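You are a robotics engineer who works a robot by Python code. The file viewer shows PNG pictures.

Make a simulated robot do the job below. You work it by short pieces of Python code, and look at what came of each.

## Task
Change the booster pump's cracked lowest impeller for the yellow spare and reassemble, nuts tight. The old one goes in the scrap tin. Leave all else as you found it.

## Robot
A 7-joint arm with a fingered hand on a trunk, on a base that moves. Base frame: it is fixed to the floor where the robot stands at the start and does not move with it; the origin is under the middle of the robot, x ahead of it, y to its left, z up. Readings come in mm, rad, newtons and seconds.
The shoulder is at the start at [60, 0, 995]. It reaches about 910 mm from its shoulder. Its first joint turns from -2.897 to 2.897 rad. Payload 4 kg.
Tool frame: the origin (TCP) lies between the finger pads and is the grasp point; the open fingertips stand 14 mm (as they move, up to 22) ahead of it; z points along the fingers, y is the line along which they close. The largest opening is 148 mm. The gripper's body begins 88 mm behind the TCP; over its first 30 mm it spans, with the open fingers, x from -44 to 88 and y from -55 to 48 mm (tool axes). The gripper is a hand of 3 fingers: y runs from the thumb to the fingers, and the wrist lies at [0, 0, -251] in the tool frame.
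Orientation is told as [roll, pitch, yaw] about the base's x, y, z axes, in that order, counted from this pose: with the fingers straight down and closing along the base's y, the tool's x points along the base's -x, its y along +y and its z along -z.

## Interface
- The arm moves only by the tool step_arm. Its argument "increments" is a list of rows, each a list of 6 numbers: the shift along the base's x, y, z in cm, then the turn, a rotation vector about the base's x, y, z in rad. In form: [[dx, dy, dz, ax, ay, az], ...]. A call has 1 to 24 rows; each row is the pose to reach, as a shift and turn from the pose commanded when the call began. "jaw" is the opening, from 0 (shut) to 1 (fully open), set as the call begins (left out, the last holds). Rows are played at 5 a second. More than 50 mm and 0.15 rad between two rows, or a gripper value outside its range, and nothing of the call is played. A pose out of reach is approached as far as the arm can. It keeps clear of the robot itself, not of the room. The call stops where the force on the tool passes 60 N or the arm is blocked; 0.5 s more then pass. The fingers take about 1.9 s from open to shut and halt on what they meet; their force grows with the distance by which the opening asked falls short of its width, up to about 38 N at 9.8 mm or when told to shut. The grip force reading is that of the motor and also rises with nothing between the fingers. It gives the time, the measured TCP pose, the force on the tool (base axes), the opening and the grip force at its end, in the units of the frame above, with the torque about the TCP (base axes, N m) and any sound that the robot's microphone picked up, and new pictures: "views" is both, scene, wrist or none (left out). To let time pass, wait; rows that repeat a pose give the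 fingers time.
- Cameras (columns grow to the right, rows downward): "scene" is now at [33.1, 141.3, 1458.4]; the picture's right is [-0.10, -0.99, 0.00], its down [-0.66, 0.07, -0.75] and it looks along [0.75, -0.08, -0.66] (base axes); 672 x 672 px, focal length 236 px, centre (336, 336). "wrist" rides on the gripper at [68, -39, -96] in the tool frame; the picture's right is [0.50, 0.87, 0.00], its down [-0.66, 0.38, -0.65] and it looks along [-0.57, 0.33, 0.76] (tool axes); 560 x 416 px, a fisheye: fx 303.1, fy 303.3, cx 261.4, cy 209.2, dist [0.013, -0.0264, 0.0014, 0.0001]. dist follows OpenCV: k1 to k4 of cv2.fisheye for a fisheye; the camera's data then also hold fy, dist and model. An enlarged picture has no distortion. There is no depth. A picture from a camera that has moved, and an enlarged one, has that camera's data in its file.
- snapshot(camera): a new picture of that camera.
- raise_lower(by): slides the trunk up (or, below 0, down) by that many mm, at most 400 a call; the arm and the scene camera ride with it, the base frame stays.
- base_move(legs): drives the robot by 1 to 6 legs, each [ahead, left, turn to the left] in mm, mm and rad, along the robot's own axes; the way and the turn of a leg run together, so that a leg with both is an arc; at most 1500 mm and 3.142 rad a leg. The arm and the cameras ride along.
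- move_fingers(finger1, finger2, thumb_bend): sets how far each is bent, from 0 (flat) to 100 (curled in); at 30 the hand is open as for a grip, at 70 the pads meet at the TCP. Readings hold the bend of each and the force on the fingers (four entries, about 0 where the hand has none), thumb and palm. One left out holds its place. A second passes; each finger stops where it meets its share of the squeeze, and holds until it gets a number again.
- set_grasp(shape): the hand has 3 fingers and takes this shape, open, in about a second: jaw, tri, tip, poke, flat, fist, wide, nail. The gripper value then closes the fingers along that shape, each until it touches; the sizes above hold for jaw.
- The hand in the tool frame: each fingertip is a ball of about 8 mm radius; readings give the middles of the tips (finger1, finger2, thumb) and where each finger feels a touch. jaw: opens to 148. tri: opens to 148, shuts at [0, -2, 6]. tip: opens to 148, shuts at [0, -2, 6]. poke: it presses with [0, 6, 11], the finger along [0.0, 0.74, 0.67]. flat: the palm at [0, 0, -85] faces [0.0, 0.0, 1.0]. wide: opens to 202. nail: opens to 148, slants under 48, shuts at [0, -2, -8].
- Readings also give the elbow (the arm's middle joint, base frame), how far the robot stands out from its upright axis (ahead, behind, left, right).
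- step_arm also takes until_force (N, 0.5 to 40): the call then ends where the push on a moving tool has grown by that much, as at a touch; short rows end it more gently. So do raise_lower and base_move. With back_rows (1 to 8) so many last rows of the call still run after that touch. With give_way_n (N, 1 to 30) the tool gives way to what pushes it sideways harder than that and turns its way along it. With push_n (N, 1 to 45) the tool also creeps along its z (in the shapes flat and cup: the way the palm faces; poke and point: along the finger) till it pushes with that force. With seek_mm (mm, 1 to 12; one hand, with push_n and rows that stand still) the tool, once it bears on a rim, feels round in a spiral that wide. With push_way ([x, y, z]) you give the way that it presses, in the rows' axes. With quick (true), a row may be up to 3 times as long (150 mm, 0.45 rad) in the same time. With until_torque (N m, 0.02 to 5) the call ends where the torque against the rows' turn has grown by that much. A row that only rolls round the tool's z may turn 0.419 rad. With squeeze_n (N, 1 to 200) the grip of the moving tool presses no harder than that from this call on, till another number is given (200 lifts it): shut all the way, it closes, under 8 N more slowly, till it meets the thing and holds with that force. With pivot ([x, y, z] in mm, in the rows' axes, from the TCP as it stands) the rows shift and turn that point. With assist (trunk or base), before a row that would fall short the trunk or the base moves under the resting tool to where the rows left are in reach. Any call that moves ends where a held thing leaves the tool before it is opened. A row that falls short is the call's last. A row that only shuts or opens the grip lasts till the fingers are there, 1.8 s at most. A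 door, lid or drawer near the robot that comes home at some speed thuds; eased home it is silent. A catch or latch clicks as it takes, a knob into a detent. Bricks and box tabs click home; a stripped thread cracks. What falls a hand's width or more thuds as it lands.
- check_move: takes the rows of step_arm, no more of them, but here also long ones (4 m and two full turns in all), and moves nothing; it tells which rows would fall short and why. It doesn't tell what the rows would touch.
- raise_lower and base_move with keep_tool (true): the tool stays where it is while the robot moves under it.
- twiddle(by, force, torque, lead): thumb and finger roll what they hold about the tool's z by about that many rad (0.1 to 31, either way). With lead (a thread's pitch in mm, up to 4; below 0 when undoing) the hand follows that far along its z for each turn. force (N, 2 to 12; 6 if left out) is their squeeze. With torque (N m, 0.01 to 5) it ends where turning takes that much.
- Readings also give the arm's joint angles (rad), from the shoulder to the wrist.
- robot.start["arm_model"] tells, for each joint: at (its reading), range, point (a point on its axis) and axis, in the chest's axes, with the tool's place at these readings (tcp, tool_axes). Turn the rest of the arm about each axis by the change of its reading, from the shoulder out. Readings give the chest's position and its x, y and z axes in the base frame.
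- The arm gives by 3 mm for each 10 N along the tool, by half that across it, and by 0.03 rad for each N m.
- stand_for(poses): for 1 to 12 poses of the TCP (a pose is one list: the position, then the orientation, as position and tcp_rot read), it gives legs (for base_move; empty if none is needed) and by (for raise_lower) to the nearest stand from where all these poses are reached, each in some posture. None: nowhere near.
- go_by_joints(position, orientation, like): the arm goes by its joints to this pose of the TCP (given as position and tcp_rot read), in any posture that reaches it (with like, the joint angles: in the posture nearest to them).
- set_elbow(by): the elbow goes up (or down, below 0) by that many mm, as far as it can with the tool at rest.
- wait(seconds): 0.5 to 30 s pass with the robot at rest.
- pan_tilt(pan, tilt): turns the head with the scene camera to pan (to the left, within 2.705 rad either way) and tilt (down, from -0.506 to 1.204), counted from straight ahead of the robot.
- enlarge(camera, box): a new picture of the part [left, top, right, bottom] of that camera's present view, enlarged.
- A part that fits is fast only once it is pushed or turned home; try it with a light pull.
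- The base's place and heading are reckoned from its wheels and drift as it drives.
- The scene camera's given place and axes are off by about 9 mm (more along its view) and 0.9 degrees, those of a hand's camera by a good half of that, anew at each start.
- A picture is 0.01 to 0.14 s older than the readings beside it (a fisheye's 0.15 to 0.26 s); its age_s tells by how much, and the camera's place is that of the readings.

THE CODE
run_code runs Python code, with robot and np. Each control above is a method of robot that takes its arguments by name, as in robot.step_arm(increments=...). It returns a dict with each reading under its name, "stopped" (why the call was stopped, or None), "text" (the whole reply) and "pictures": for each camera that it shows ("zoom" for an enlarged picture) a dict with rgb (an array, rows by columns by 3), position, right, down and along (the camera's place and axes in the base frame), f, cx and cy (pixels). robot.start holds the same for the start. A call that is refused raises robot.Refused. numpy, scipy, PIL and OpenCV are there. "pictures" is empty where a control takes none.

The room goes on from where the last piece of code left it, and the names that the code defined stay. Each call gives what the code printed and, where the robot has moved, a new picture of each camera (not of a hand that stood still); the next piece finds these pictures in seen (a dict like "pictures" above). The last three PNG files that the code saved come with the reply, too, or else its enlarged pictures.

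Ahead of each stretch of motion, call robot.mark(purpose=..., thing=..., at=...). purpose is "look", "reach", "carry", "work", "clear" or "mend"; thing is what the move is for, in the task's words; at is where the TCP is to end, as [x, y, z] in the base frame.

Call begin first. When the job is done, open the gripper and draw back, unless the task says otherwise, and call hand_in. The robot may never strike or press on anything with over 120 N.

Request:
begin()

```text
The code runs in /workdir/runs/start0.
t: 0.0
position: [211.5, 419.1, 1201.3]
tcp_rot: [-0.001, 0.001, -0.001]
force: [-0.1, -0.1, 0.7]
moment: [0.0, -0.01, -0.01]
grip_width: 147.9
grasp_force: 0.0
shape: jaw
bend: [30.0, 30.0, 30.0]
finger forces: [0.1, 0.0, 0.0, 0.0, 0.0, 0.0]
fingertips: [[70.8, 41.1, 6.3], [-70.7, 41.1, 6.1], [0.4, -82.8, 6.2]]
joint angles: [-1.112, 0.389, 0.206, 0.784, -0.086, 1.974, -0.302]
elbow: [124.6, 147.2, 1292.1]
trunk travel left (down, up): [-430.0, 160.0]
robot x, y, heading: [-4.8, 0.1, 0.005]
stands out: [294.0, 285.0, 470.0, 261.0]
chest position: [0.1, -0.1, 993.8]
chest axes: [[1.0, 0.0, 0.0], [0.0, 1.0, -0.0002], [0.0, 0.0002, 1.0]]
head pan, tilt: [-0.105, 0.723]
at 0 s; pictures: scene, wrist
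```

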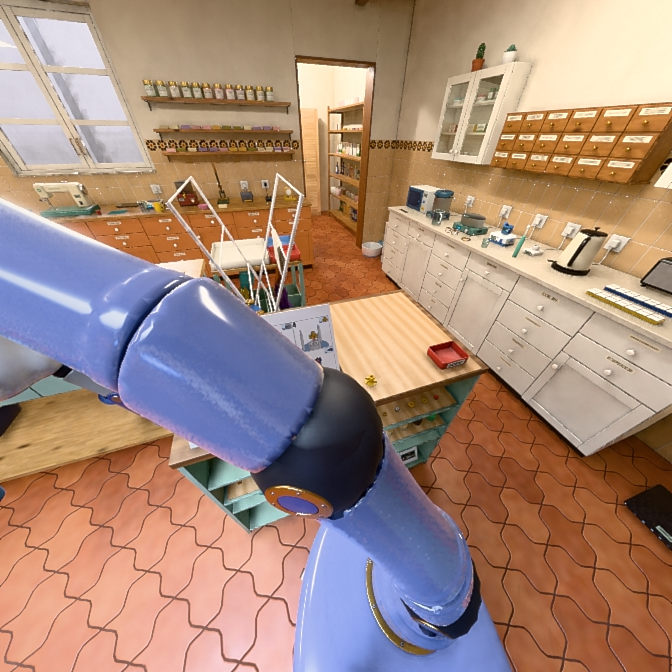

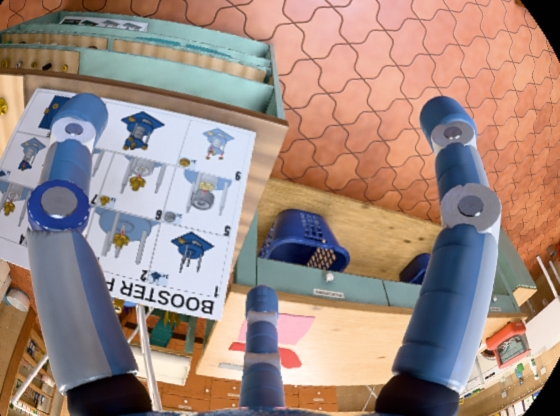

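```python
from PIL import Image
import json
s=robot.start
print({k:v for k,v in s.items() if k not in('pictures','text')})
for k,p in s['pictures'].items():
    print(k,{a:b for a,b in p.items() if a!='rgb'})
r=robot.enlarge(camera='scene',box=[250,280,490,460]); Image.fromarray(r['pictures']['zoom']['rgb']).save('a.png')
r=robot.enlarge(camera='wrist',box=[0,70,280,330]); Image.fromarray(r['pictures']['zoom']['rgb']).rotate(180).save('b.png')
print({a:b for a,b in r['pictures']['zoom'].items() if a!='rgb'},r['pictures']['zoom']['rgb'].shape)
```

```text
{'stopped': None, 't': 0.0, 'position': [211.5, 419.1, 1201.3], 'tcp_rot': [-0.001, 0.001, -0.001], 'force': [-0.1, -0.1, 0.7], 'moment': [0.0, -0.01, -0.01], 'grip_width': 147.9, 'grasp_force': 0.0, 'shape': 'jaw', 'bend': [30.0, 30.0, 30.0], 'finger forces': [0.1, 0.0, 0.0, 0.0, 0.0, 0.0], 'fingertips': [[70.8, 41.1, 6.3], [-70.7, 41.1, 6.1], [0.4, -82.8, 6.2]], 'joint angles': [-1.112, 0.389, 0.206, 0.784, -0.086, 1.974, -0.302], 'elbow': [124.6, 147.2, 1292.1], 'trunk travel left (down, up)': [-430.0, 160.0], 'robot x, y, heading': [-4.8, 0.1, 0.005], 'stands out': [294.0, 285.0, 470.0, 261.0], 'chest position': [0.1, -0.1, 993.8], 'chest axes': [[1.0, 0.0, 0.0], [0.0, 1.0, -0.0002], [0.0, 0.0002, 1.0]], 'head pan, tilt': [-0.105, 0.723], 'arm_model': {'at': [-1.11125, 0.38973, 0.20647, 0.78418, -0.08465, 1.97379, -0.30142], 'range': [[-2.86234, 2.86234], [-1.46608, 2.05949], [-2.56563, 2.56563], [0.03491, 2.56563], [-2.86234, 2.86234], [-2.00713, 2.00713], [-3.00197, 3.00197]], 'point': [[60.0, -0.1, -161.7], [60.0, -0.2, 0.2], [77.0, 34.2, 93.6], [124.7, 147.3, 298.0], [151.7, 223.7, 372.1], [211.7, 416.8, 458.4], [211.7, 416.8, 388.4]], 'axis': [[0.0, 0.0002, -1.0], [-0.8963, 0.4435, 0.0001], [0.1685, 0.3403, 0.9251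], [-0.9613, 0.2642, 0.0779], [0.2732, 0.8782, 0.3925], [-0.9549, 0.297, 0.0001], [-0.0001, 0.0003, -1.0]], 'slides': [False, False, False, False, False, False, False], 'tcp': [211.7, 416.9, 207.7], 'tool_axes': [[-1.0, 0.0001, 0.0001], [0.0001, 1.0, 0.0003], [-0.0001, 0.0003, -1.0]]}}
scene {'position': array([  33.1,  141.3, 1458.4]), 'right': array([-1.048e-01, -9.945e-01,  2.000e-04]), 'down': array([-0.6571,  0.0691, -0.7506]), 'along': array([ 0.7465, -0.0788, -0.6607]), 'f': 236.1, 'cx': 336.0, 'cy': 336.0, 'age_s': 0.104}
wrist {'position': array([ 144. ,  378.5, 1298.6]), 'right': array([-4.999e-01,  8.661e-01, -5.000e-04]), 'down': array([0.656 , 0.3791, 0.6527]), 'along': array([ 0.5654,  0.3259, -0.7577]), 'f': 303.1, 'cx': 261.4, 'cy': 209.2, 'fy': 303.3, 'dist': array([ 0.013 , -0.0264,  0.0014,  0.0001]), 'model': 'fisheye', 'age_s': 0.247}
{'position': array([ 144. ,  378.5, 1298.6]), 'right': array([-4.999e-01,  8.661e-01, -5.000e-04]), 'down': array([0.656 , 0.3791, 0.6527]), 'along': array([ 0.5654,  0.3259, -0.7577]), 'f': 398.7, 'cx': 533.4, 'cy': 302.8, 'age_s': 0.247} (560, 560, 3)
at 0 s; pictures: a.png, b.png
```

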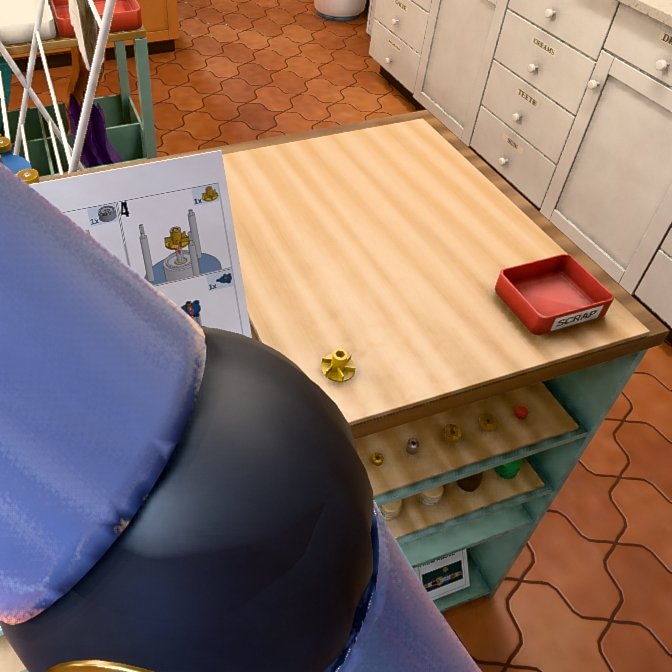

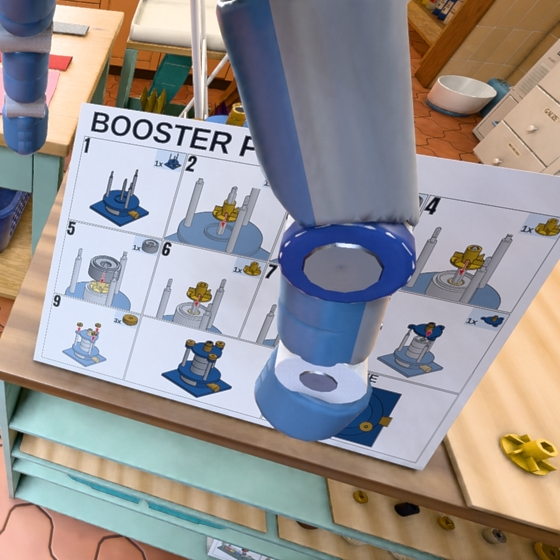

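```python
def Z(cam,box,fn,rot=0):
    r=robot.enlarge(camera=cam,box=box); p=r['pictures']['zoom']
    im=Image.fromarray(p['rgb'])
    if rot: im=im.rotate(rot,expand=True)
    im.save(fn); return p
Z('scene',[160,230,340,410],'a.png')
Z('wrist',[130,190,260,320],'b.png',180)
Z('wrist',[110,90,240,220],'c.png',180)
```

```text
at 0 s; pictures: a.png, b.png, c.png
```

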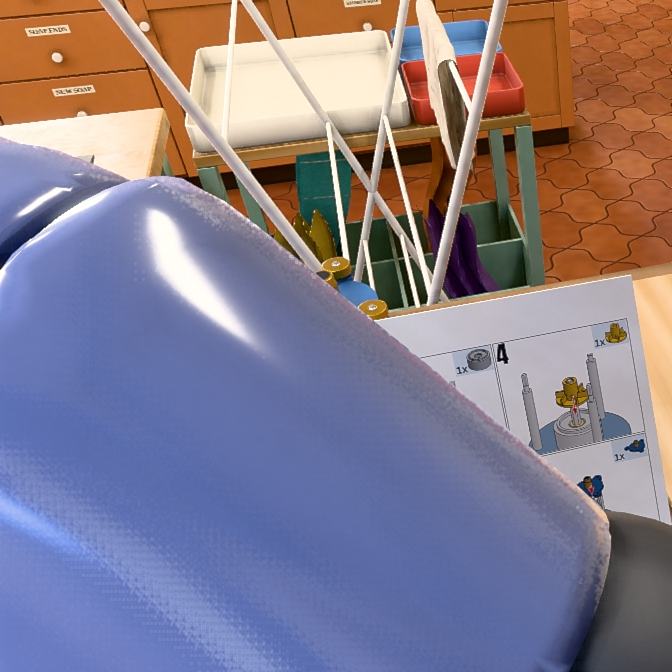

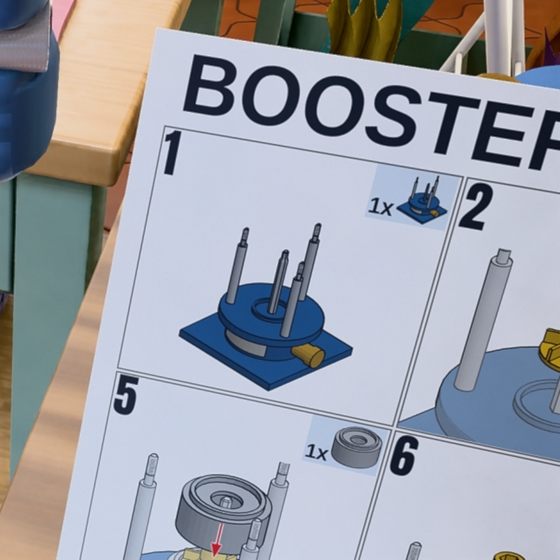

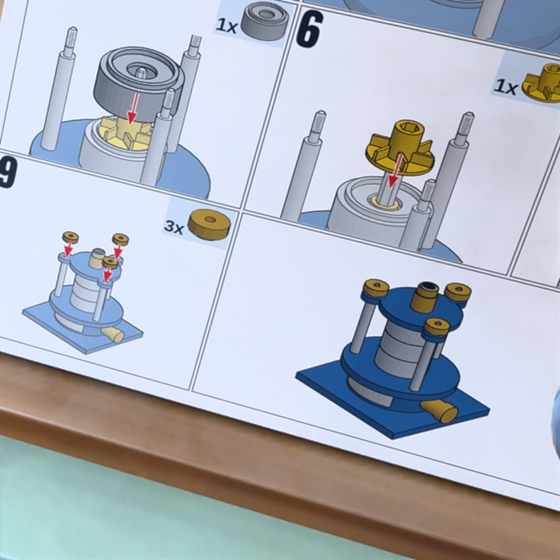

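```python
import cv2
def ray(p,u,v):
    if p.get('model')=='fisheye':
        K=np.array([[p['f'],0,p['cx']],[0,p['fy'],p['cy']],[0,0,1.]])
        x,y=cv2.fisheye.undistortPoints(np.array([[[u,v]]],float),K,np.array(p['dist'],float))[0,0]
    else:
        x=(u-p['cx'])/p['f']; y=(v-p['cy'])/p['f']
    d=x*np.array(p['right'])+y*np.array(p['down'])+np.array(p['along'])
    return np.array(p['position'],float),d/np.linalg.norm(d)
def onz(p,u,v,z):
    o,d=ray(p,u,v); return o+d*(z-o[2])/d[2]
def tri(*rs):
    A=np.zeros((3,3));b=np.zeros(3)
    for o,d in rs:
        M=np.eye(3)-np.outer(d,d);A+=M;b+=M@o
    x=np.linalg.solve(A,b)
    return x,[float(np.linalg.norm((np.eye(3)-np.outer(d,d))@(x-o))) for o,d in rs]
def proj(p,X):
    d=np.array(X,float)-np.array(p['position'])
    c=np.array([d@p['right'],d@p['down'],d@p['along']])
    if p.get('model')=='fisheye':
        r=np.hypot(c[0],c[1]);th=np.arctan2(r,c[2]);k=p['dist']
        td=th*(1+k[0]*th**2+k[1]*th**4+k[2]*th**6+k[3]*th**8)
        return np.array([p['cx']+p['f']*td*c[0]/r,p['cy']+p['fy']*td*c[1]/r])
    return np.array([p['cx']+p['f']*c[0]/c[2],p['cy']+p['f']*c[1]/c[2]])
np.set_printoptions(precision=1,suppress=True)
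ps=Z('scene',[250,280,490,460],'a.png')
pw=Z('wrist',[0,70,280,330],'b.png')
p3=Z('scene',[160,230,340,410],'c.png')
print({a:b for a,b in ps.items() if a!='rgb'})
print('spare',tri(ray(ps,339,366),ray(pw,559-530,559-455)))
print('nut',tri(ray(p3,336,266),ray(pw,559-238,559-108)))
print('4',tri(ray(ps,125,209),ray(pw,559-432,559-206)))
```

```text
{'position': array([  33.1,  141.3, 1458.4]), 'right': array([-0.1, -1. ,  0. ]), 'down': array([-0.7,  0.1, -0.8]), 'along': array([ 0.7, -0.1, -0.7]), 'f': 661.0, 'cx': 240.8, 'cy': 240.8, 'age_s': 0.104}
spare (array([504.2, -22.8, 843. ]), [4.9371892452363735, 4.937189245236324])
nut (array([803. , 380.8, 980.5]), [2.62025668689985, 2.6202566868998973])
4 (array([ 543.6,  201. , 1062. ]), [3.2372110632286453, 3.237211063228707])
at 0 s; pictures: a.png, b.png, c.png
```

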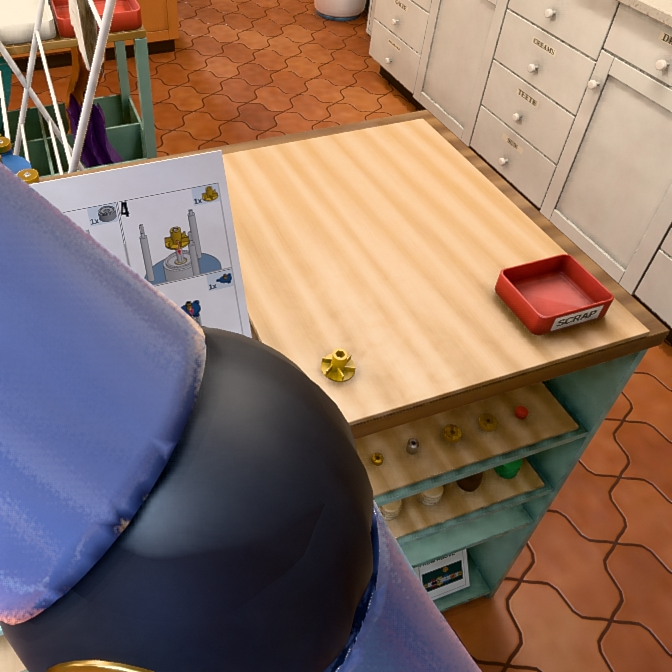

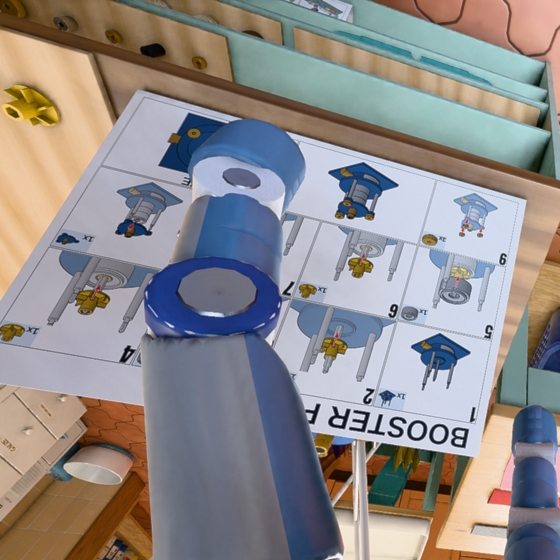

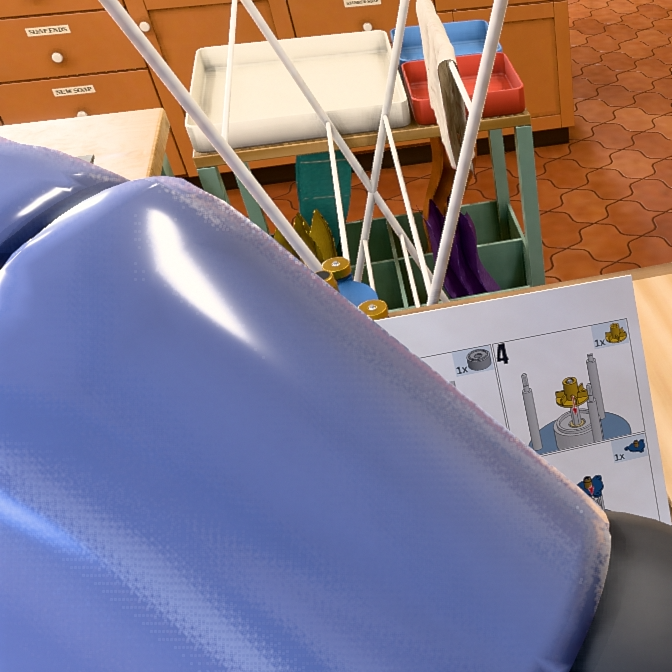

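```python
S=robot.start['pictures']['scene'];W=robot.start['pictures']['wrist']
zt=835
for n,(u,v) in dict(FR=(668,335),BR=(428,110),back=(222,147),front=(352,428),tin=(555,300),spare=(339,370)).items():
    print(n,onz(ps,u,v,zt))
print('FL',onz(S,169,463,zt),onz(W,288,124,zt), tri(ray(S,169,463),ray(W,288,124)))
print('left edge',onz(W,232,290,zt))
print('sheet bottom',onz(pw,141,90,zt),onz(pw,526,199,zt))
print('back edge',onz(p3,500,288,zt))
print('left table',onz(p3,163,110,zt),onz(S,205,262,zt))
print('counter floor', onz(S,585,455,0),onz(S,480,355,0),onz(S,385,272,0))
print('bench floor',onz(S,250,530,0),onz(S,425,463,0))
print('trolley',onz(p3,535,290,0),onz(S,300,300,0))
print('sheet TR dir',ray(ps,221,151), 'TL',ray(pw,478,456))
Z('scene',[0,150,336,486],'a.png')
Z('scene',[336,200,672,536],'b.png')
Z('wrist',[200,150,560,416],'c.png',180)
```

```text
FR [ 508.3 -436.7  835. ]
BR [1064.  -314.1  835. ]
back [981.1  73.4 835. ]
front [420.6 -20.4 835. ]
tin [ 579.4 -325.8  835. ]
spare [498.3 -23.2 835. ]
FL [306.7 528.8 835. ] [306.  522.8 835. ] (array([298.8, 517. , 854. ]), [0.4938119653285156, 0.49381196532844507])
left edge [780.1 653.4 835. ]
sheet bottom [440.6  72.9 835. ] [345.9 484.  835. ]
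back edge [959.4 239.9 835. ]
left table [1553.5  822.6  835. ] [1513.5  802.5  835. ]
counter floor [  461.  -1392.9     0. ] [ 1306.9 -1233.8     0. ] [2913.2 -828.2    0. ]
bench floor [312.5 529.7   0. ] [ 517.5 -429.4    0. ]
trolley [2179.2  270.8    0. ] [2336.2  307.6    0. ]
sheet TR dir (array([  33.1,  141.3, 1458.4]), array([ 0.8, -0.1, -0.6])) TL (array([ 144. ,  378.5, 1298.6]), array([ 0.8,  0.3, -0.5]))
at 0 s; pictures: a.png, b.png, c.png
```

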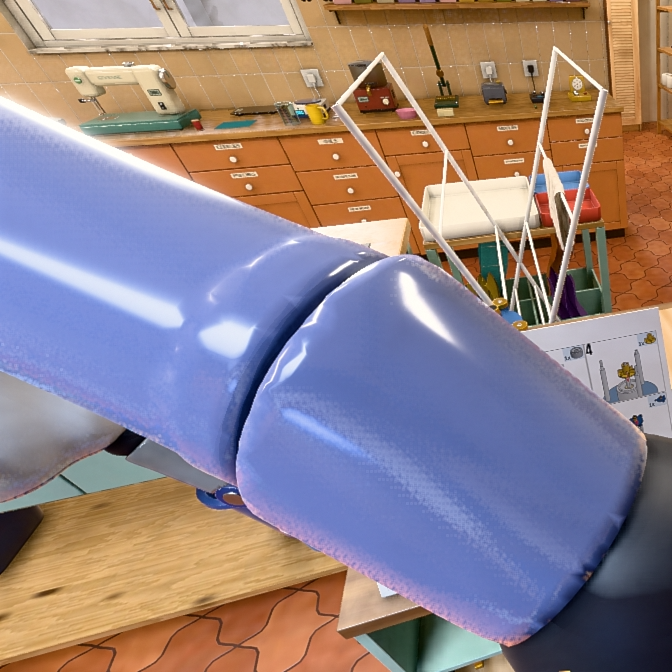

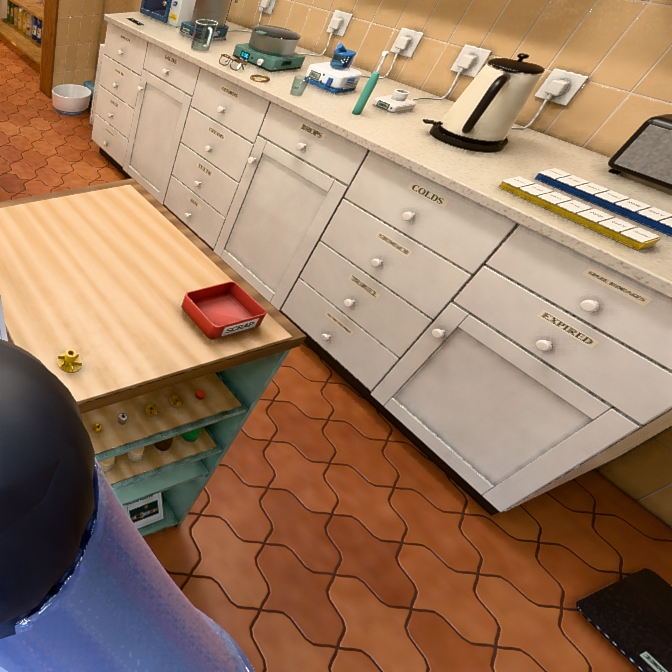

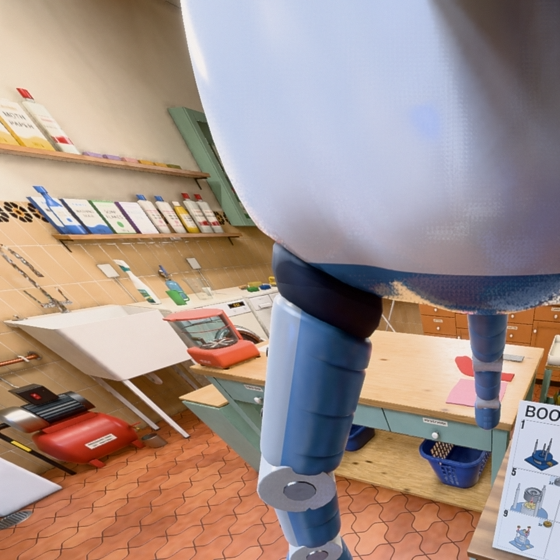

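```python
th=np.arctan2(508.3-306.3,525+436.7);print(th)
U=np.array([np.cos(th),np.sin(th),0]);V=np.array([-np.sin(th),np.cos(th),0]);O=np.array([508.3,-436.7,0])
def uv(X): d=np.array(X)-O; return np.array([d@U,d@V,d[2]])
def onv(p,a,b,v):
    o,d=ray(p,a,b); return o+d*((v-(o-O)@V)/(d@V))
print('TR',uv(onv(ps,221,151,513)),'TL',uv(onv(pw,478,456,934)))
print('nut',uv([803,381,980]),'4',uv([543.6,201,1062]),'spare',uv([498,-23,835]),'tin',uv([579,-326,835]))
pz=Z('wrist',[200,150,560,416],'c.png',180)
pz2=Z('scene',[0,330,260,590],'b.png')
pz3=Z('wrist',[90,280,230,416],'a.png',180)
for z in (750,850,900):
    print(z,'table front',uv(onz(W,235,286,z)),uv(onz(W,500,315,z)),'corner',uv(onz(p3,163,110,z)))
for z in (0,150):
    print(z,'shelf',uv(onz(S,0,482,z)),uv(onz(S,172,434,z)),uv(onz(W,270,180,z)),uv(onz(W,495,235,z)))
```

```text
0.2070350177866992
TR [ 183.5  513.  1092.5] TL [ 168.3  934.  1106. ]
nut [456.5 739.7 980. ] 4 [ 165.6  616.8 1062. ] spare [ 75. 407. 835.] tin [ 91.9  93.8 835. ]
750 table front [ 589.2 1039.7  750. ] [ 580.9 2506.2  750. ] corner [1503.7 1065.9  750. ]
850 table front [ 447.4 1009.3  850. ] [ 440.5 2208.5  850. ] corner [1242.6 1009.1  850. ]
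900 table front [376.4 994.1 900. ] [ 370.4 2059.6  900. ] corner [1112.   980.6  900. ]
0 shelf [ 641.9 2282.5    0. ] [ 653.5 1435.2    0. ] [ 668.5 1200.1    0. ] [ 555.  3055.4    0. ]
150 shelf [ 540.3 2116.   150. ] [ 550.7 1355.8  150. ] [ 569.4 1162.3  150. ] [ 469.1 2803.2  150. ]
at 0 s; pictures: c.png, b.png, a.png
```

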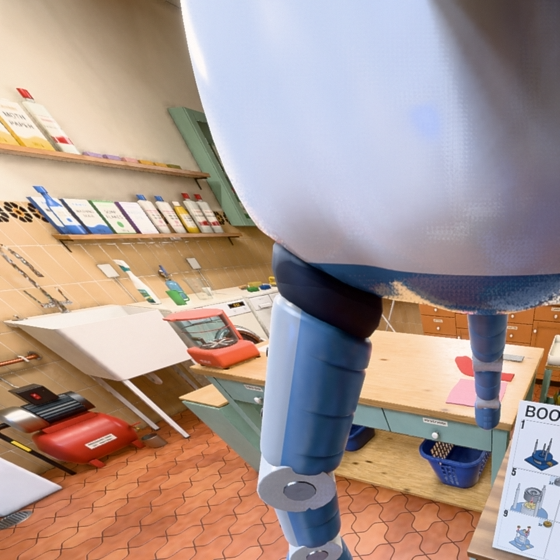

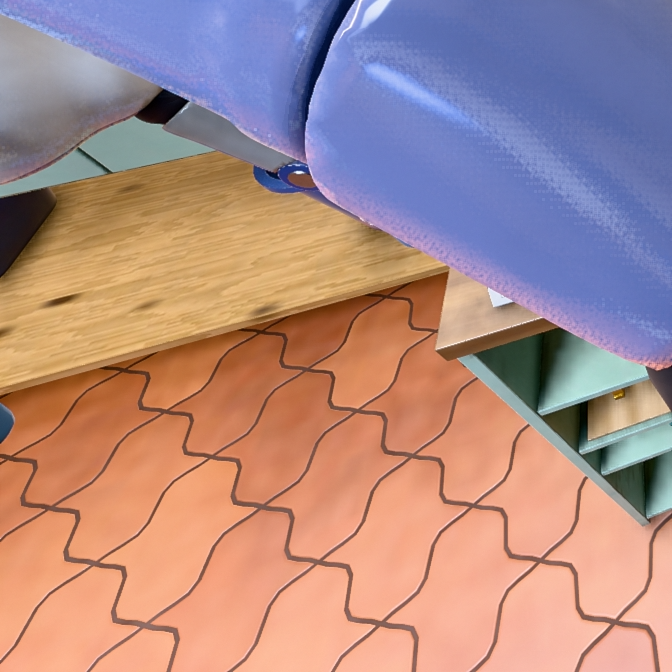

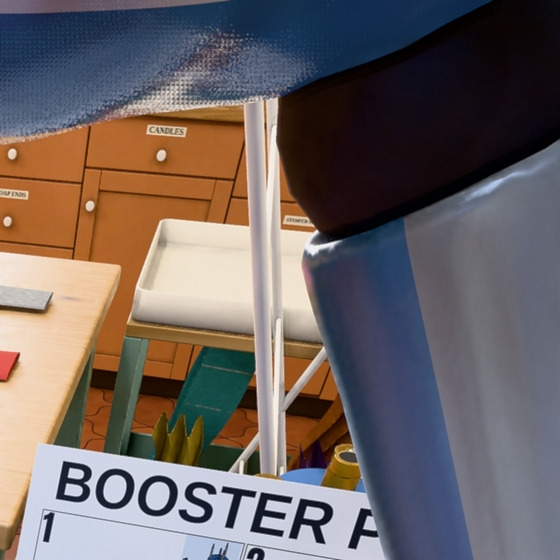

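```python
def rr(p,u,v): return ray(p,p['rgb'].shape[1]-1-u,p['rgb'].shape[0]-1-v)
for n,a,b in [('tablecorner',(164,109),(121,266)),('trolley',(192,156),(127,324)),('rackjoint',(329,124),(280,322)),('rackjoint2',(386,118),(280,322)),('outlet',(322,274),(345,453))]:
    X,e=tri(ray(p3,*a),rr(pz3,*b));print(n,uv(X),e)
Z('scene',[351,360,391,400],'a.png')
Z('scene',[150,160,330,340],'b.png')
Z('scene',[210,270,290,350],'c.png')
```

```text
tablecorner [1308.  1021.4  826.9] [0.4787288431803248, 0.47872884318013587]
trolley [1231.6  989.   768.9] [1.5210384688438463, 1.5210384688439704]
rackjoint [1202.4  756.2  808.4] [0.37460616238982897, 0.3746061623895776]
rackjoint2 [1903.2  678.3  536.7] [30.460572339241374, 30.460572339241047]
outlet [ 410.8  749.5 1002.9] [3.603660659646741, 3.6036606596468554]
at 0 s; pictures: a.png, b.png, c.png
```

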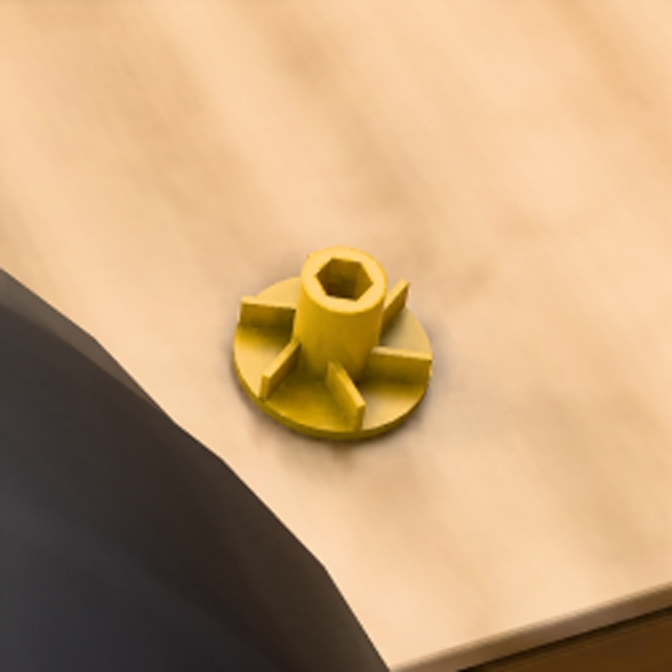

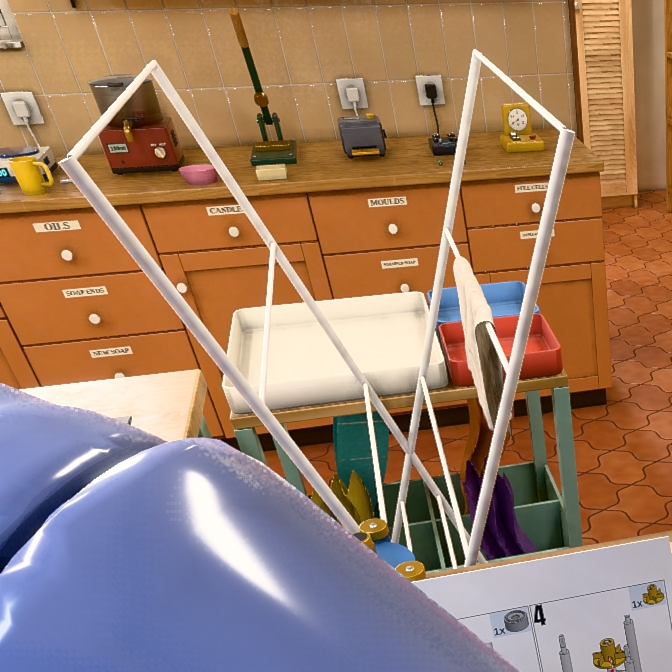

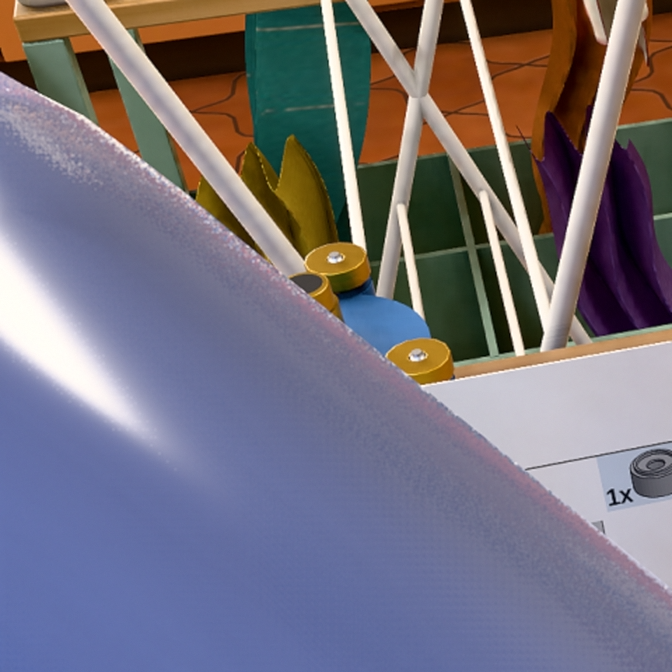

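```python
from scipy.spatial.transform import Rotation as Rot
R0=np.diag([-1.,1,-1])
last=dict(robot.start)
def Rof(rpy): return Rot.from_euler('xyz',rpy).as_matrix()@R0
def show(r,extra=()):
    ks=['t','stopped','position','tcp_rot','force','moment','grip_width','grasp_force']+list(extra)
    print({k:r.get(k) for k in ks})
def upd(r):
    global last
    last=r; return r
def P(): return np.array(last['position'],float)
def path_rows(pts,rpy=None,step=40.,astep=0.13,rad=40.,ease=True,rot_span=(0,1),p0=None,nmin=1):
    p0=P() if p0 is None else np.array(p0,float)
    pts=[p0]+[np.array(p,float) for p in pts]
    dense=[pts[0]]
    for i in range(1,len(pts)-1):
        a,b,c=pts[i-1],pts[i],pts[i+1]
        la,lc=np.linalg.norm(b-a),np.linalg.norm(c-b)
        ra=min(rad,la/2);rc=min(rad,lc/2)
        s=b+(a-b)*ra/max(la,1e-9);e=b+(c-b)*rc/max(lc,1e-9)
        for t in np.linspace(0,1,12): dense.append((1-t)**2*s+2*t*(1-t)*b+t*t*e)
    dense.append(pts[-1]);dense=np.array(dense)
    L=np.r_[0,np.cumsum(np.linalg.norm(np.diff(dense,axis=0),axis=1))]
    rv=np.zeros(3)
    if rpy is not None:
        rv=(Rot.from_euler('xyz',rpy)*Rot.from_euler('xyz',last['tcp_rot']).inv()).as_rotvec()
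    n=int(max(nmin,np.ceil(L[-1]/step),np.ceil(np.linalg.norm(rv)/astep/(rot_span[1]-rot_span[0]))))
    w=np.ones(n)
    if ease and n>=3: w=np.r_[0.5,np.ones(n-1),0.6,0.25]
    f=np.cumsum(w)/w.sum()
    rows=[]
    for t in f:
        p=np.array([np.interp(t*L[-1],L,dense[:,k]) for k in range(3)]) if L[-1]>1e-6 else p0
        a=np.clip((t-rot_span[0])/(rot_span[1]-rot_span[0]),0,1)
        rows.append(list((p-p0)/10)+list(rv*a))
    return [[float(x) for x in r] for r in rows]
def go(pts,yaw=None,rpy=None,step=40.,rad=40.,rot_span=(0,1),ease=True,nmin=1,astep=0.13,quiet=False,**kw):
    if yaw is not None: rpy=[0,0,yaw]
    rows=path_rows(pts,rpy,step=step,rad=rad,rot_span=rot_span,ease=ease,nmin=nmin,astep=astep)
    assert len(rows)<=24,len(rows)
    r=upd(robot.step_arm(increments=rows,**kw))
    if not quiet: show(r)
    return r
rows=path_rows([[440,40,1130],[490,-23,1050],[490,-23,950]],[0,0,0],rad=70)
print(len(rows));print(robot.check_move(increments=rows)['text'])
robot.mark(purpose='reach',thing='yellow spare impeller',at=[498,-23,860])
upd(robot.set_grasp(shape='tip'))
r=go([[440,40,1130],[490,-23,1050],[490,-23,950]],yaw=0,rad=70,jaw=0.33)
print(r['text'])
```

```text
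19
every row is in reach
fingertips at the last pose, as now bent (base frame): [[419.0, 16.0, 945.0], [561.0, 16.0, 945.0], [490.0, -107.0, 945.0]]
{'t': 5.1, 'stopped': None, 'position': [488.9, -24.5, 950.1], 'tcp_rot': [-0.001, 0.003, -0.001], 'force': [-0.1, -0.1, -0.3], 'moment': [-0.02, -0.01, -0.02], 'grip_width': 49.8, 'grasp_force': 0.1}
t: 5.1
position: [488.9, -24.5, 950.1]
tcp_rot: [-0.001, 0.003, -0.001]
force: [-0.1, -0.1, -0.3]
moment: [-0.02, -0.01, -0.02]
grip_width: 49.8
grasp_force: 0.1
shape: tip
bend: [57.0, 57.0, 56.0]
finger forces: [0.1, 0.1, 0.1, 0.0, 0.0, 0.0]
fingertips: [[27.8, 15.5, 5.9], [-28.0, 15.7, 6.6], [0.4, -32.1, 5.5]]
joint angles: [-0.262, 0.283, -0.384, 1.759, 0.117, 1.124, -1.73]
elbow: [184.8, 18.4, 1308.7]
joints allow a turn about the tool's z of: [5.585, -1.396]
trunk travel left (down, up): [-430.0, 160.0]
robot x, y, heading: [-4.8, 0.1, 0.005]
stands out: [555.0, 285.0, 327.0, 261.0]
chest position: [0.2, -0.2, 994.1]
chest axes: [[1.0, 0.0, -0.0001], [0.0, 1.0, -0.0001], [0.0001, 0.0001, 1.0]]
head pan, tilt: [-0.105, 0.723]
at 5 s; pictures: scene, wrist
```

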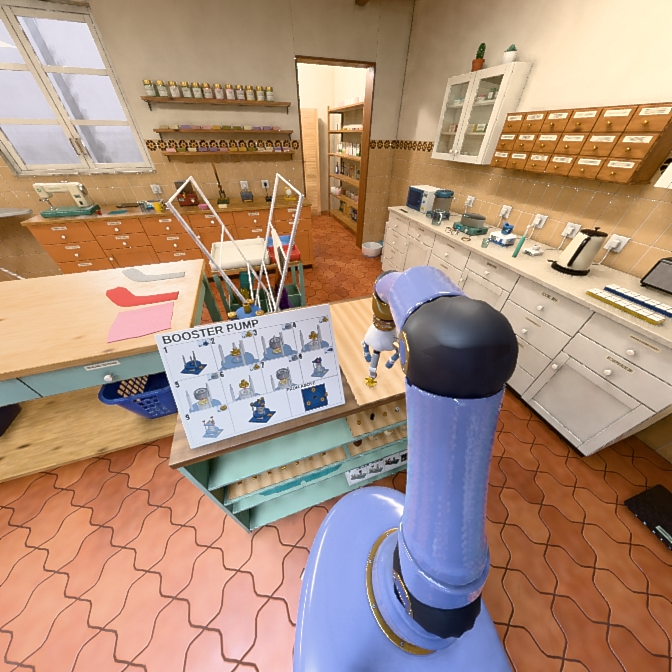

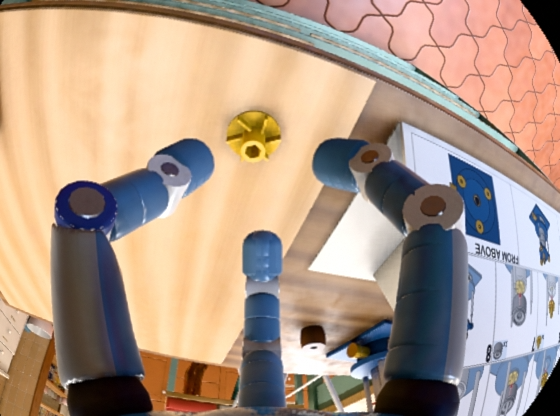

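```python
S1=seen['scene'];W1=seen['wrist']
Z('scene',[155,290,355,490],'a.png')
pw_pump=Z('wrist',[270,290,410,416],'b.png',180)
pw_sp=Z('wrist',[208,92,298,182],'c.png')
ps_sp=Z('scene',[351,360,391,400],'d.png')
Z('scene',[255,320,345,410],'d.png');import os;os.remove('d.png')
```

```text
at 5 s; pictures: a.png, b.png, c.png
```

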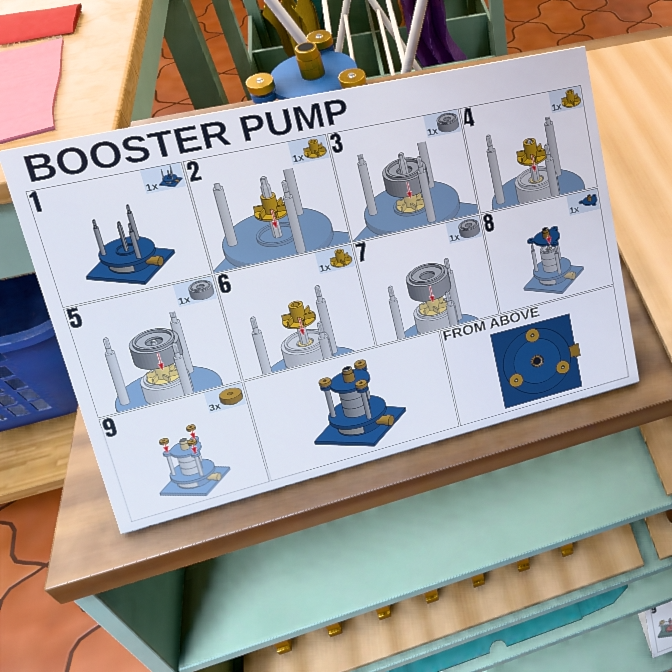

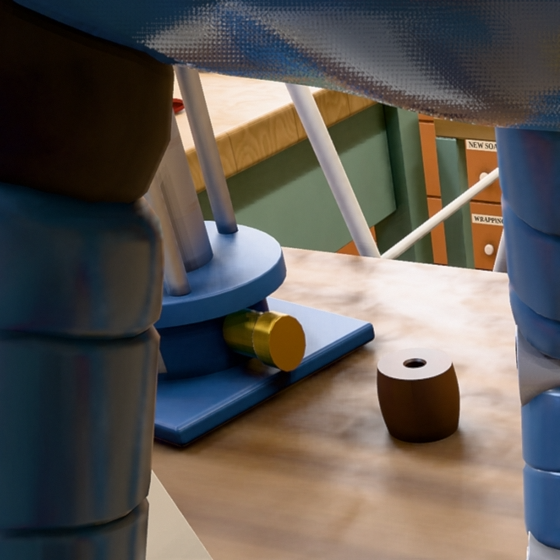

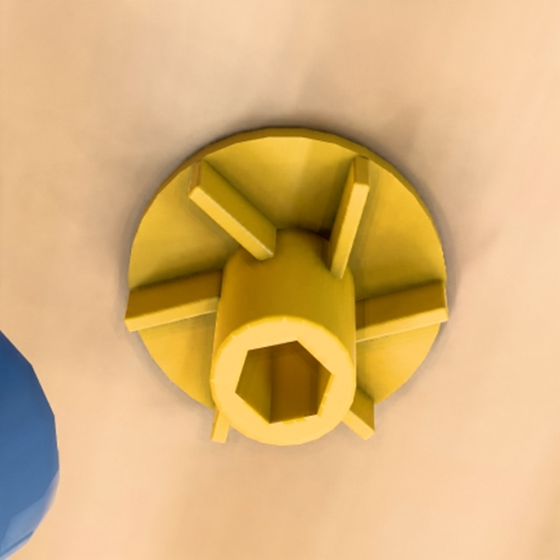

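```python
Z('scene',[210,325,295,410],'a.png')
Z('scene',[260,310,345,425],'b.png')
Z('wrist',[430,140,520,250],'c.png',180)
```

```text
at 5 s; pictures: a.png, b.png, c.png
```

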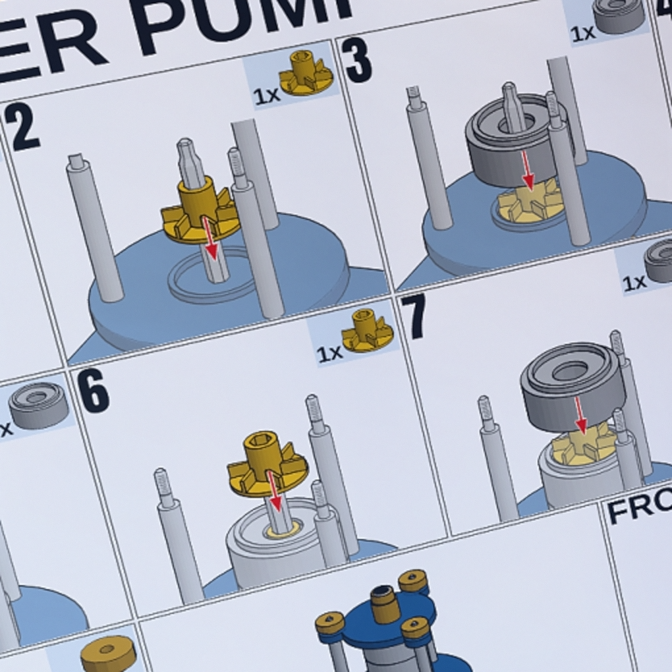

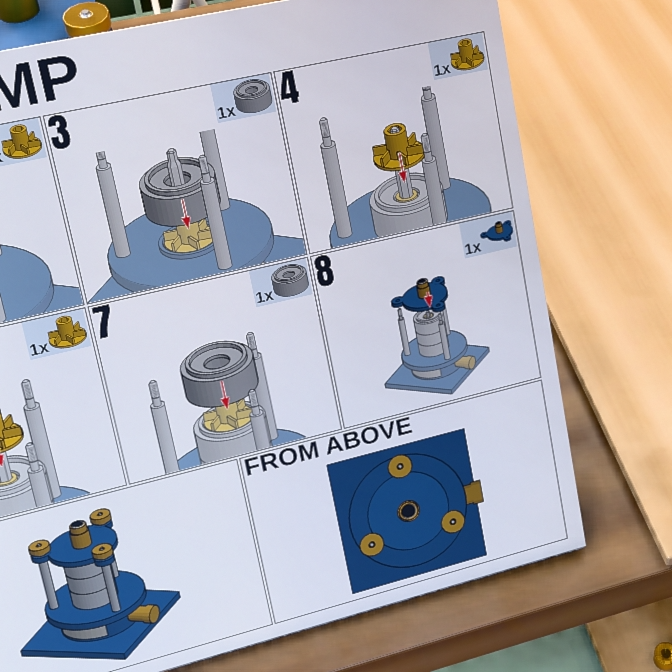

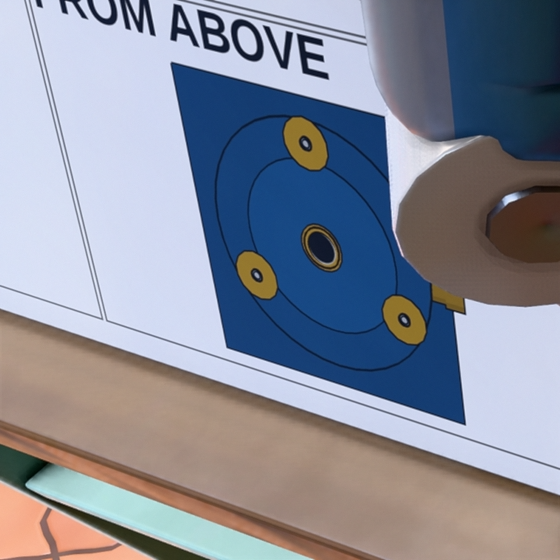

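```python
from PIL import ImageDraw
def toolR(r=None): return Rof((r or last)['tcp_rot'])
def tips_world(r=None):
    r=r or last; return [np.array(r['position'])+toolR(r)@np.array(t) for t in r['fingertips']]
obs=[]
def cap(cam,box):
    p=robot.enlarge(camera=cam,box=[int(b) for b in box])['pictures']['zoom']
    p=dict(p);p['tool_p']=P();p['tool_R']=toolR();p['cam']=cam;p['tips']=np.array(last['fingertips']);p['q']=last['joint angles']
    return p
def sv(p,fn,pts=(),circ=(),rot=0):
    im=Image.fromarray(p['rgb']).copy();d=ImageDraw.Draw(im)
    for X in pts:
        u,v=proj(p,X);d.line([u-6,v,u+6,v],fill=(255,0,0));d.line([u,v-6,u,v+6],fill=(255,0,0))
    for X,rad in circ:
        u,v=proj(p,X);rr_=p['f']*rad/((np.array(X)-p['position'])@p['along']);d.ellipse([u-rr_,v-rr_,u+rr_,v+rr_],outline=(0,255,0))
    if rot: im=im.rotate(rot)
    im.save(fn)
c1=cap('wrist',[130,60,390,320]);T=tips_world()
sv(c1,'a.png',T,[(t,8) for t in T])
print(tri(ray(ps_sp,343,278),ray(pw_sp,285,380)))
print(last['position'],W1['position'],toolR().T@(W1['position']-P()))
np.set_printoptions(precision=4,suppress=True)
print(toolR().T@np.array([W1['right'],W1['down'],W1['along']]).T)
np.set_printoptions(precision=2,suppress=True)
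c1s=cap('wrist',[208,92,298,182])
```

```text
(array([507.2, -19.6, 864.7]), [7.39506619950562, 7.3950661995056315])
[488.9, -24.5, 950.1] [ 421.6  -63.2 1046.7] [ 67.6 -38.9 -96.4]
[[ 0.5007 -0.6536 -0.5676]
 [ 0.8656  0.3785  0.3278]
 [ 0.0006 -0.6554  0.7553]]
at 5 s; pictures: a.png
```

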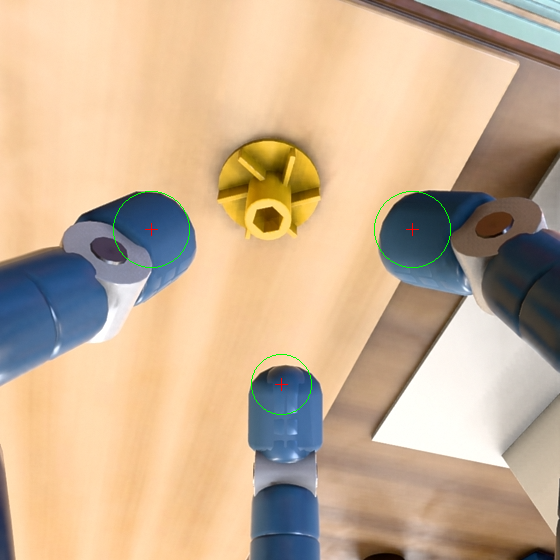

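```python
for z in (855,860,865): print(onz(c1s,285,380,z))
f1=cap('wrist',[0,0,560,416]); f1=dict(seen['wrist'],tool_p=P(),tool_R=toolR())
c1b=cap('wrist',[300,60,480,290]); sv(c1b,'c.png')
r=go([[502,-15,897]],yaw=0,step=25,jaw=0.26)
c2s=cap('wrist',[205,105,315,215]);sv(c2s,'a.png')
c2=cap('wrist',[130,60,390,320]);T=tips_world()
sv(c2,'b.png',T,[(t,8) for t in T])
```

```text
[519.85 -13.2  855.  ]
[517.28 -14.5  860.  ]
[514.72 -15.81 865.  ]
{'t': 6.5, 'stopped': None, 'position': [503.6, -15.9, 897.2], 'tcp_rot': [-0.001, 0.001, -0.001], 'force': [0.7, -0.1, 0.5], 'moment': [0.0, 0.0, 0.0], 'grip_width': 38.8, 'grasp_force': 0.2}
at 6 s; pictures: scene, wrist, c.png, a.png, b.png
```

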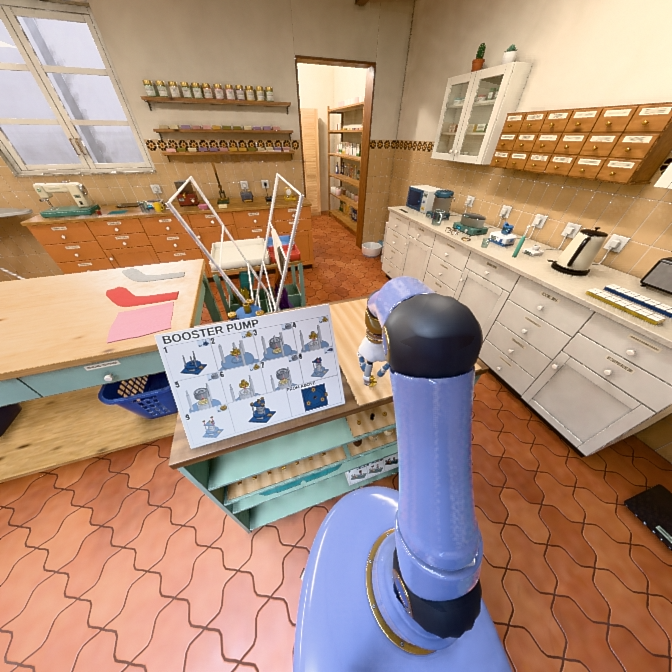

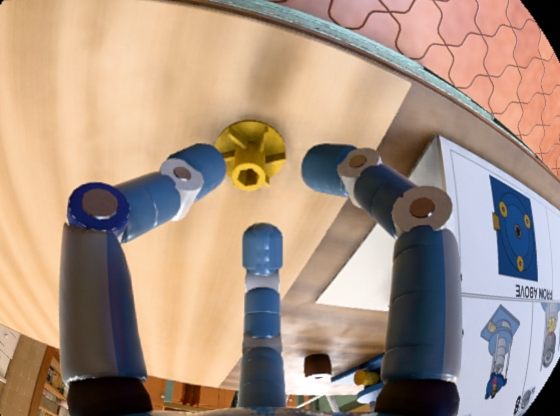

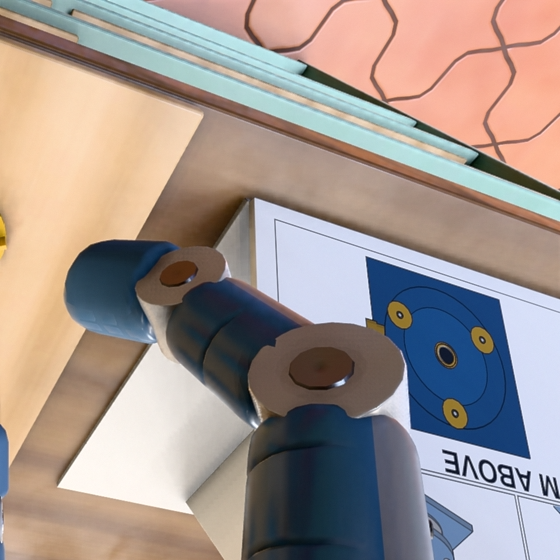

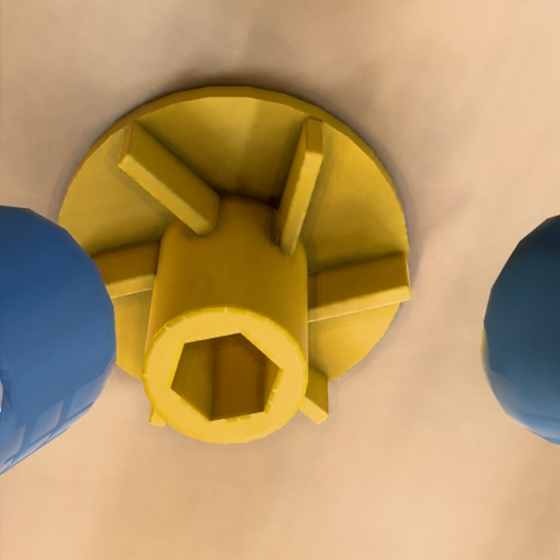

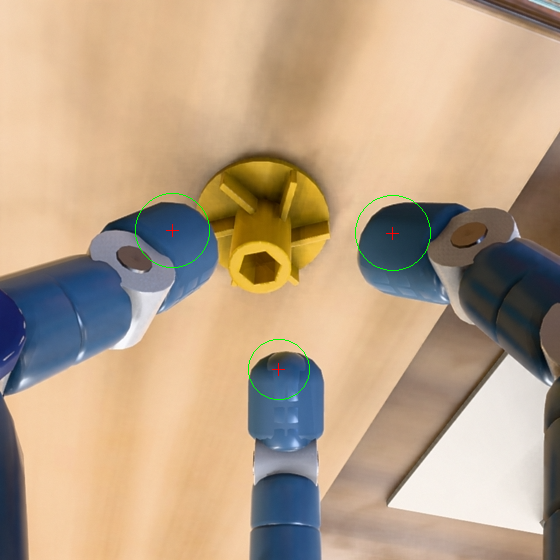

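```python
h1=[(253,349),(299,340),(334,374),(318,415),(271,424),(237,391)]
h2=[(185,343),(241,333),(280,369),(264,411),(211,421),(171,386)]
X=[]
for a,b in zip(h1,h2):
    x,e=tri(ray(c1s,*a),ray(c2s,*b));X.append(x);print(x,np.round(e,2))
X=np.array(X);print('hub top',X.mean(0),np.linalg.norm(X-X.mean(0),axis=1))
for n,a,b in [('vaneR',(447,320),(410,298)),('vaneUL',(190,196),(118,163)),('vaneUR',(369,188),(323,154)),('vaneLR',(374,432),(328,415))]:
    print(n,tri(ray(c1s,*a),ray(c2s,*b)))
print('prop',tri(ray(c1,372,441),ray(c2,388,504)))
print('mat',tri(ray(c1,519,63),ray(seen['wrist'],412,82)))
def circfit(p,pts,z):
    Q=np.array([onz(p,u,v,z)[:2] for u,v in pts]);A=np.c_[2*Q,np.ones(len(Q))]
    s=np.linalg.lstsq(A,(Q**2).sum(1),rcond=None)[0];r=np.sqrt(s[2]+s[0]**2+s[1]**2)
    return s[:2],r,np.abs(np.linalg.norm(Q-s[:2],axis=1)-r).max()
for z in (835,840,845):
    print(z,circfit(c1s,[(129,285),(160,185),(285,127),(410,180),(447,280),(415,370),(165,375)],z),circfit(c2s,[(58,230),(105,130),(225,86),(350,128),(409,240),(375,345),(120,368)],z))
zz=X.mean(0)[2]
print(circfit(c2s,[(143,378),(170,322),(225,307),(285,328),(307,372),(280,425),(225,444),(165,423)],zz))
```

```text
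[496.51 -28.69 897.81] [0.06 0.06]
[493.53 -25.31 897.74] [0.04 0.04]
[495.96 -20.23 895.96] [0.18 0.18]
[502.2  -18.37 893.08] [0.08 0.08]
[505.5  -21.88 893.01] [0.01 0.01]
[503.44 -26.8  893.78] [0.06 0.06]
hub top [499.52 -23.55 895.23] [6.49 6.74 4.92 6.21 6.59 5.29]
vaneR (array([491.02,  -9.71, 883.37]), [0.3039777616873851, 0.30397776168733454])
vaneUL (array([490.63, -38.8 , 886.82]), [0.3301378644650381, 0.33013786446503457])
vaneUR (array([478.22, -26.77, 895.21]), [0.14420693078810753, 0.14420693078820102])
vaneLR (array([507.86,  -8.17, 880.05]), [0.13578732880689748, 0.1357873288068046])
prop (array([619.63, 109.63, 847.94]), [0.01709690107640735, 0.01709690107612149])
mat (array([430.25,  30.5 , 853.19]), [0.5933844128880736, 0.5933844128880403])
835 (array([517.6, -14.5]), np.float64(21.27660840490604), np.float64(0.3342620655668327)) (array([521.07, -13.1 ]), np.float64(22.202185407287068), np.float64(0.5043670892080314))
840 (array([515.33, -15.65]), np.float64(20.774090492649467), np.float64(0.3263673545252459)) (array([518.43, -14.37]), np.float64(21.509233303441167), np.float64(0.48862529491365336))
845 (array([513.07, -16.8 ]), np.float64(20.27157258038226), np.float64(0.31847264349528004)) (array([515.79, -15.65]), np.float64(20.816281199585095), np.float64(0.4728835006062404))
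(array([499.5, -23.7]), np.float64(6.842922629849529), np.float64(0.15088549166562526))
at 6 s; pictures: none, as the robot has not moved
```

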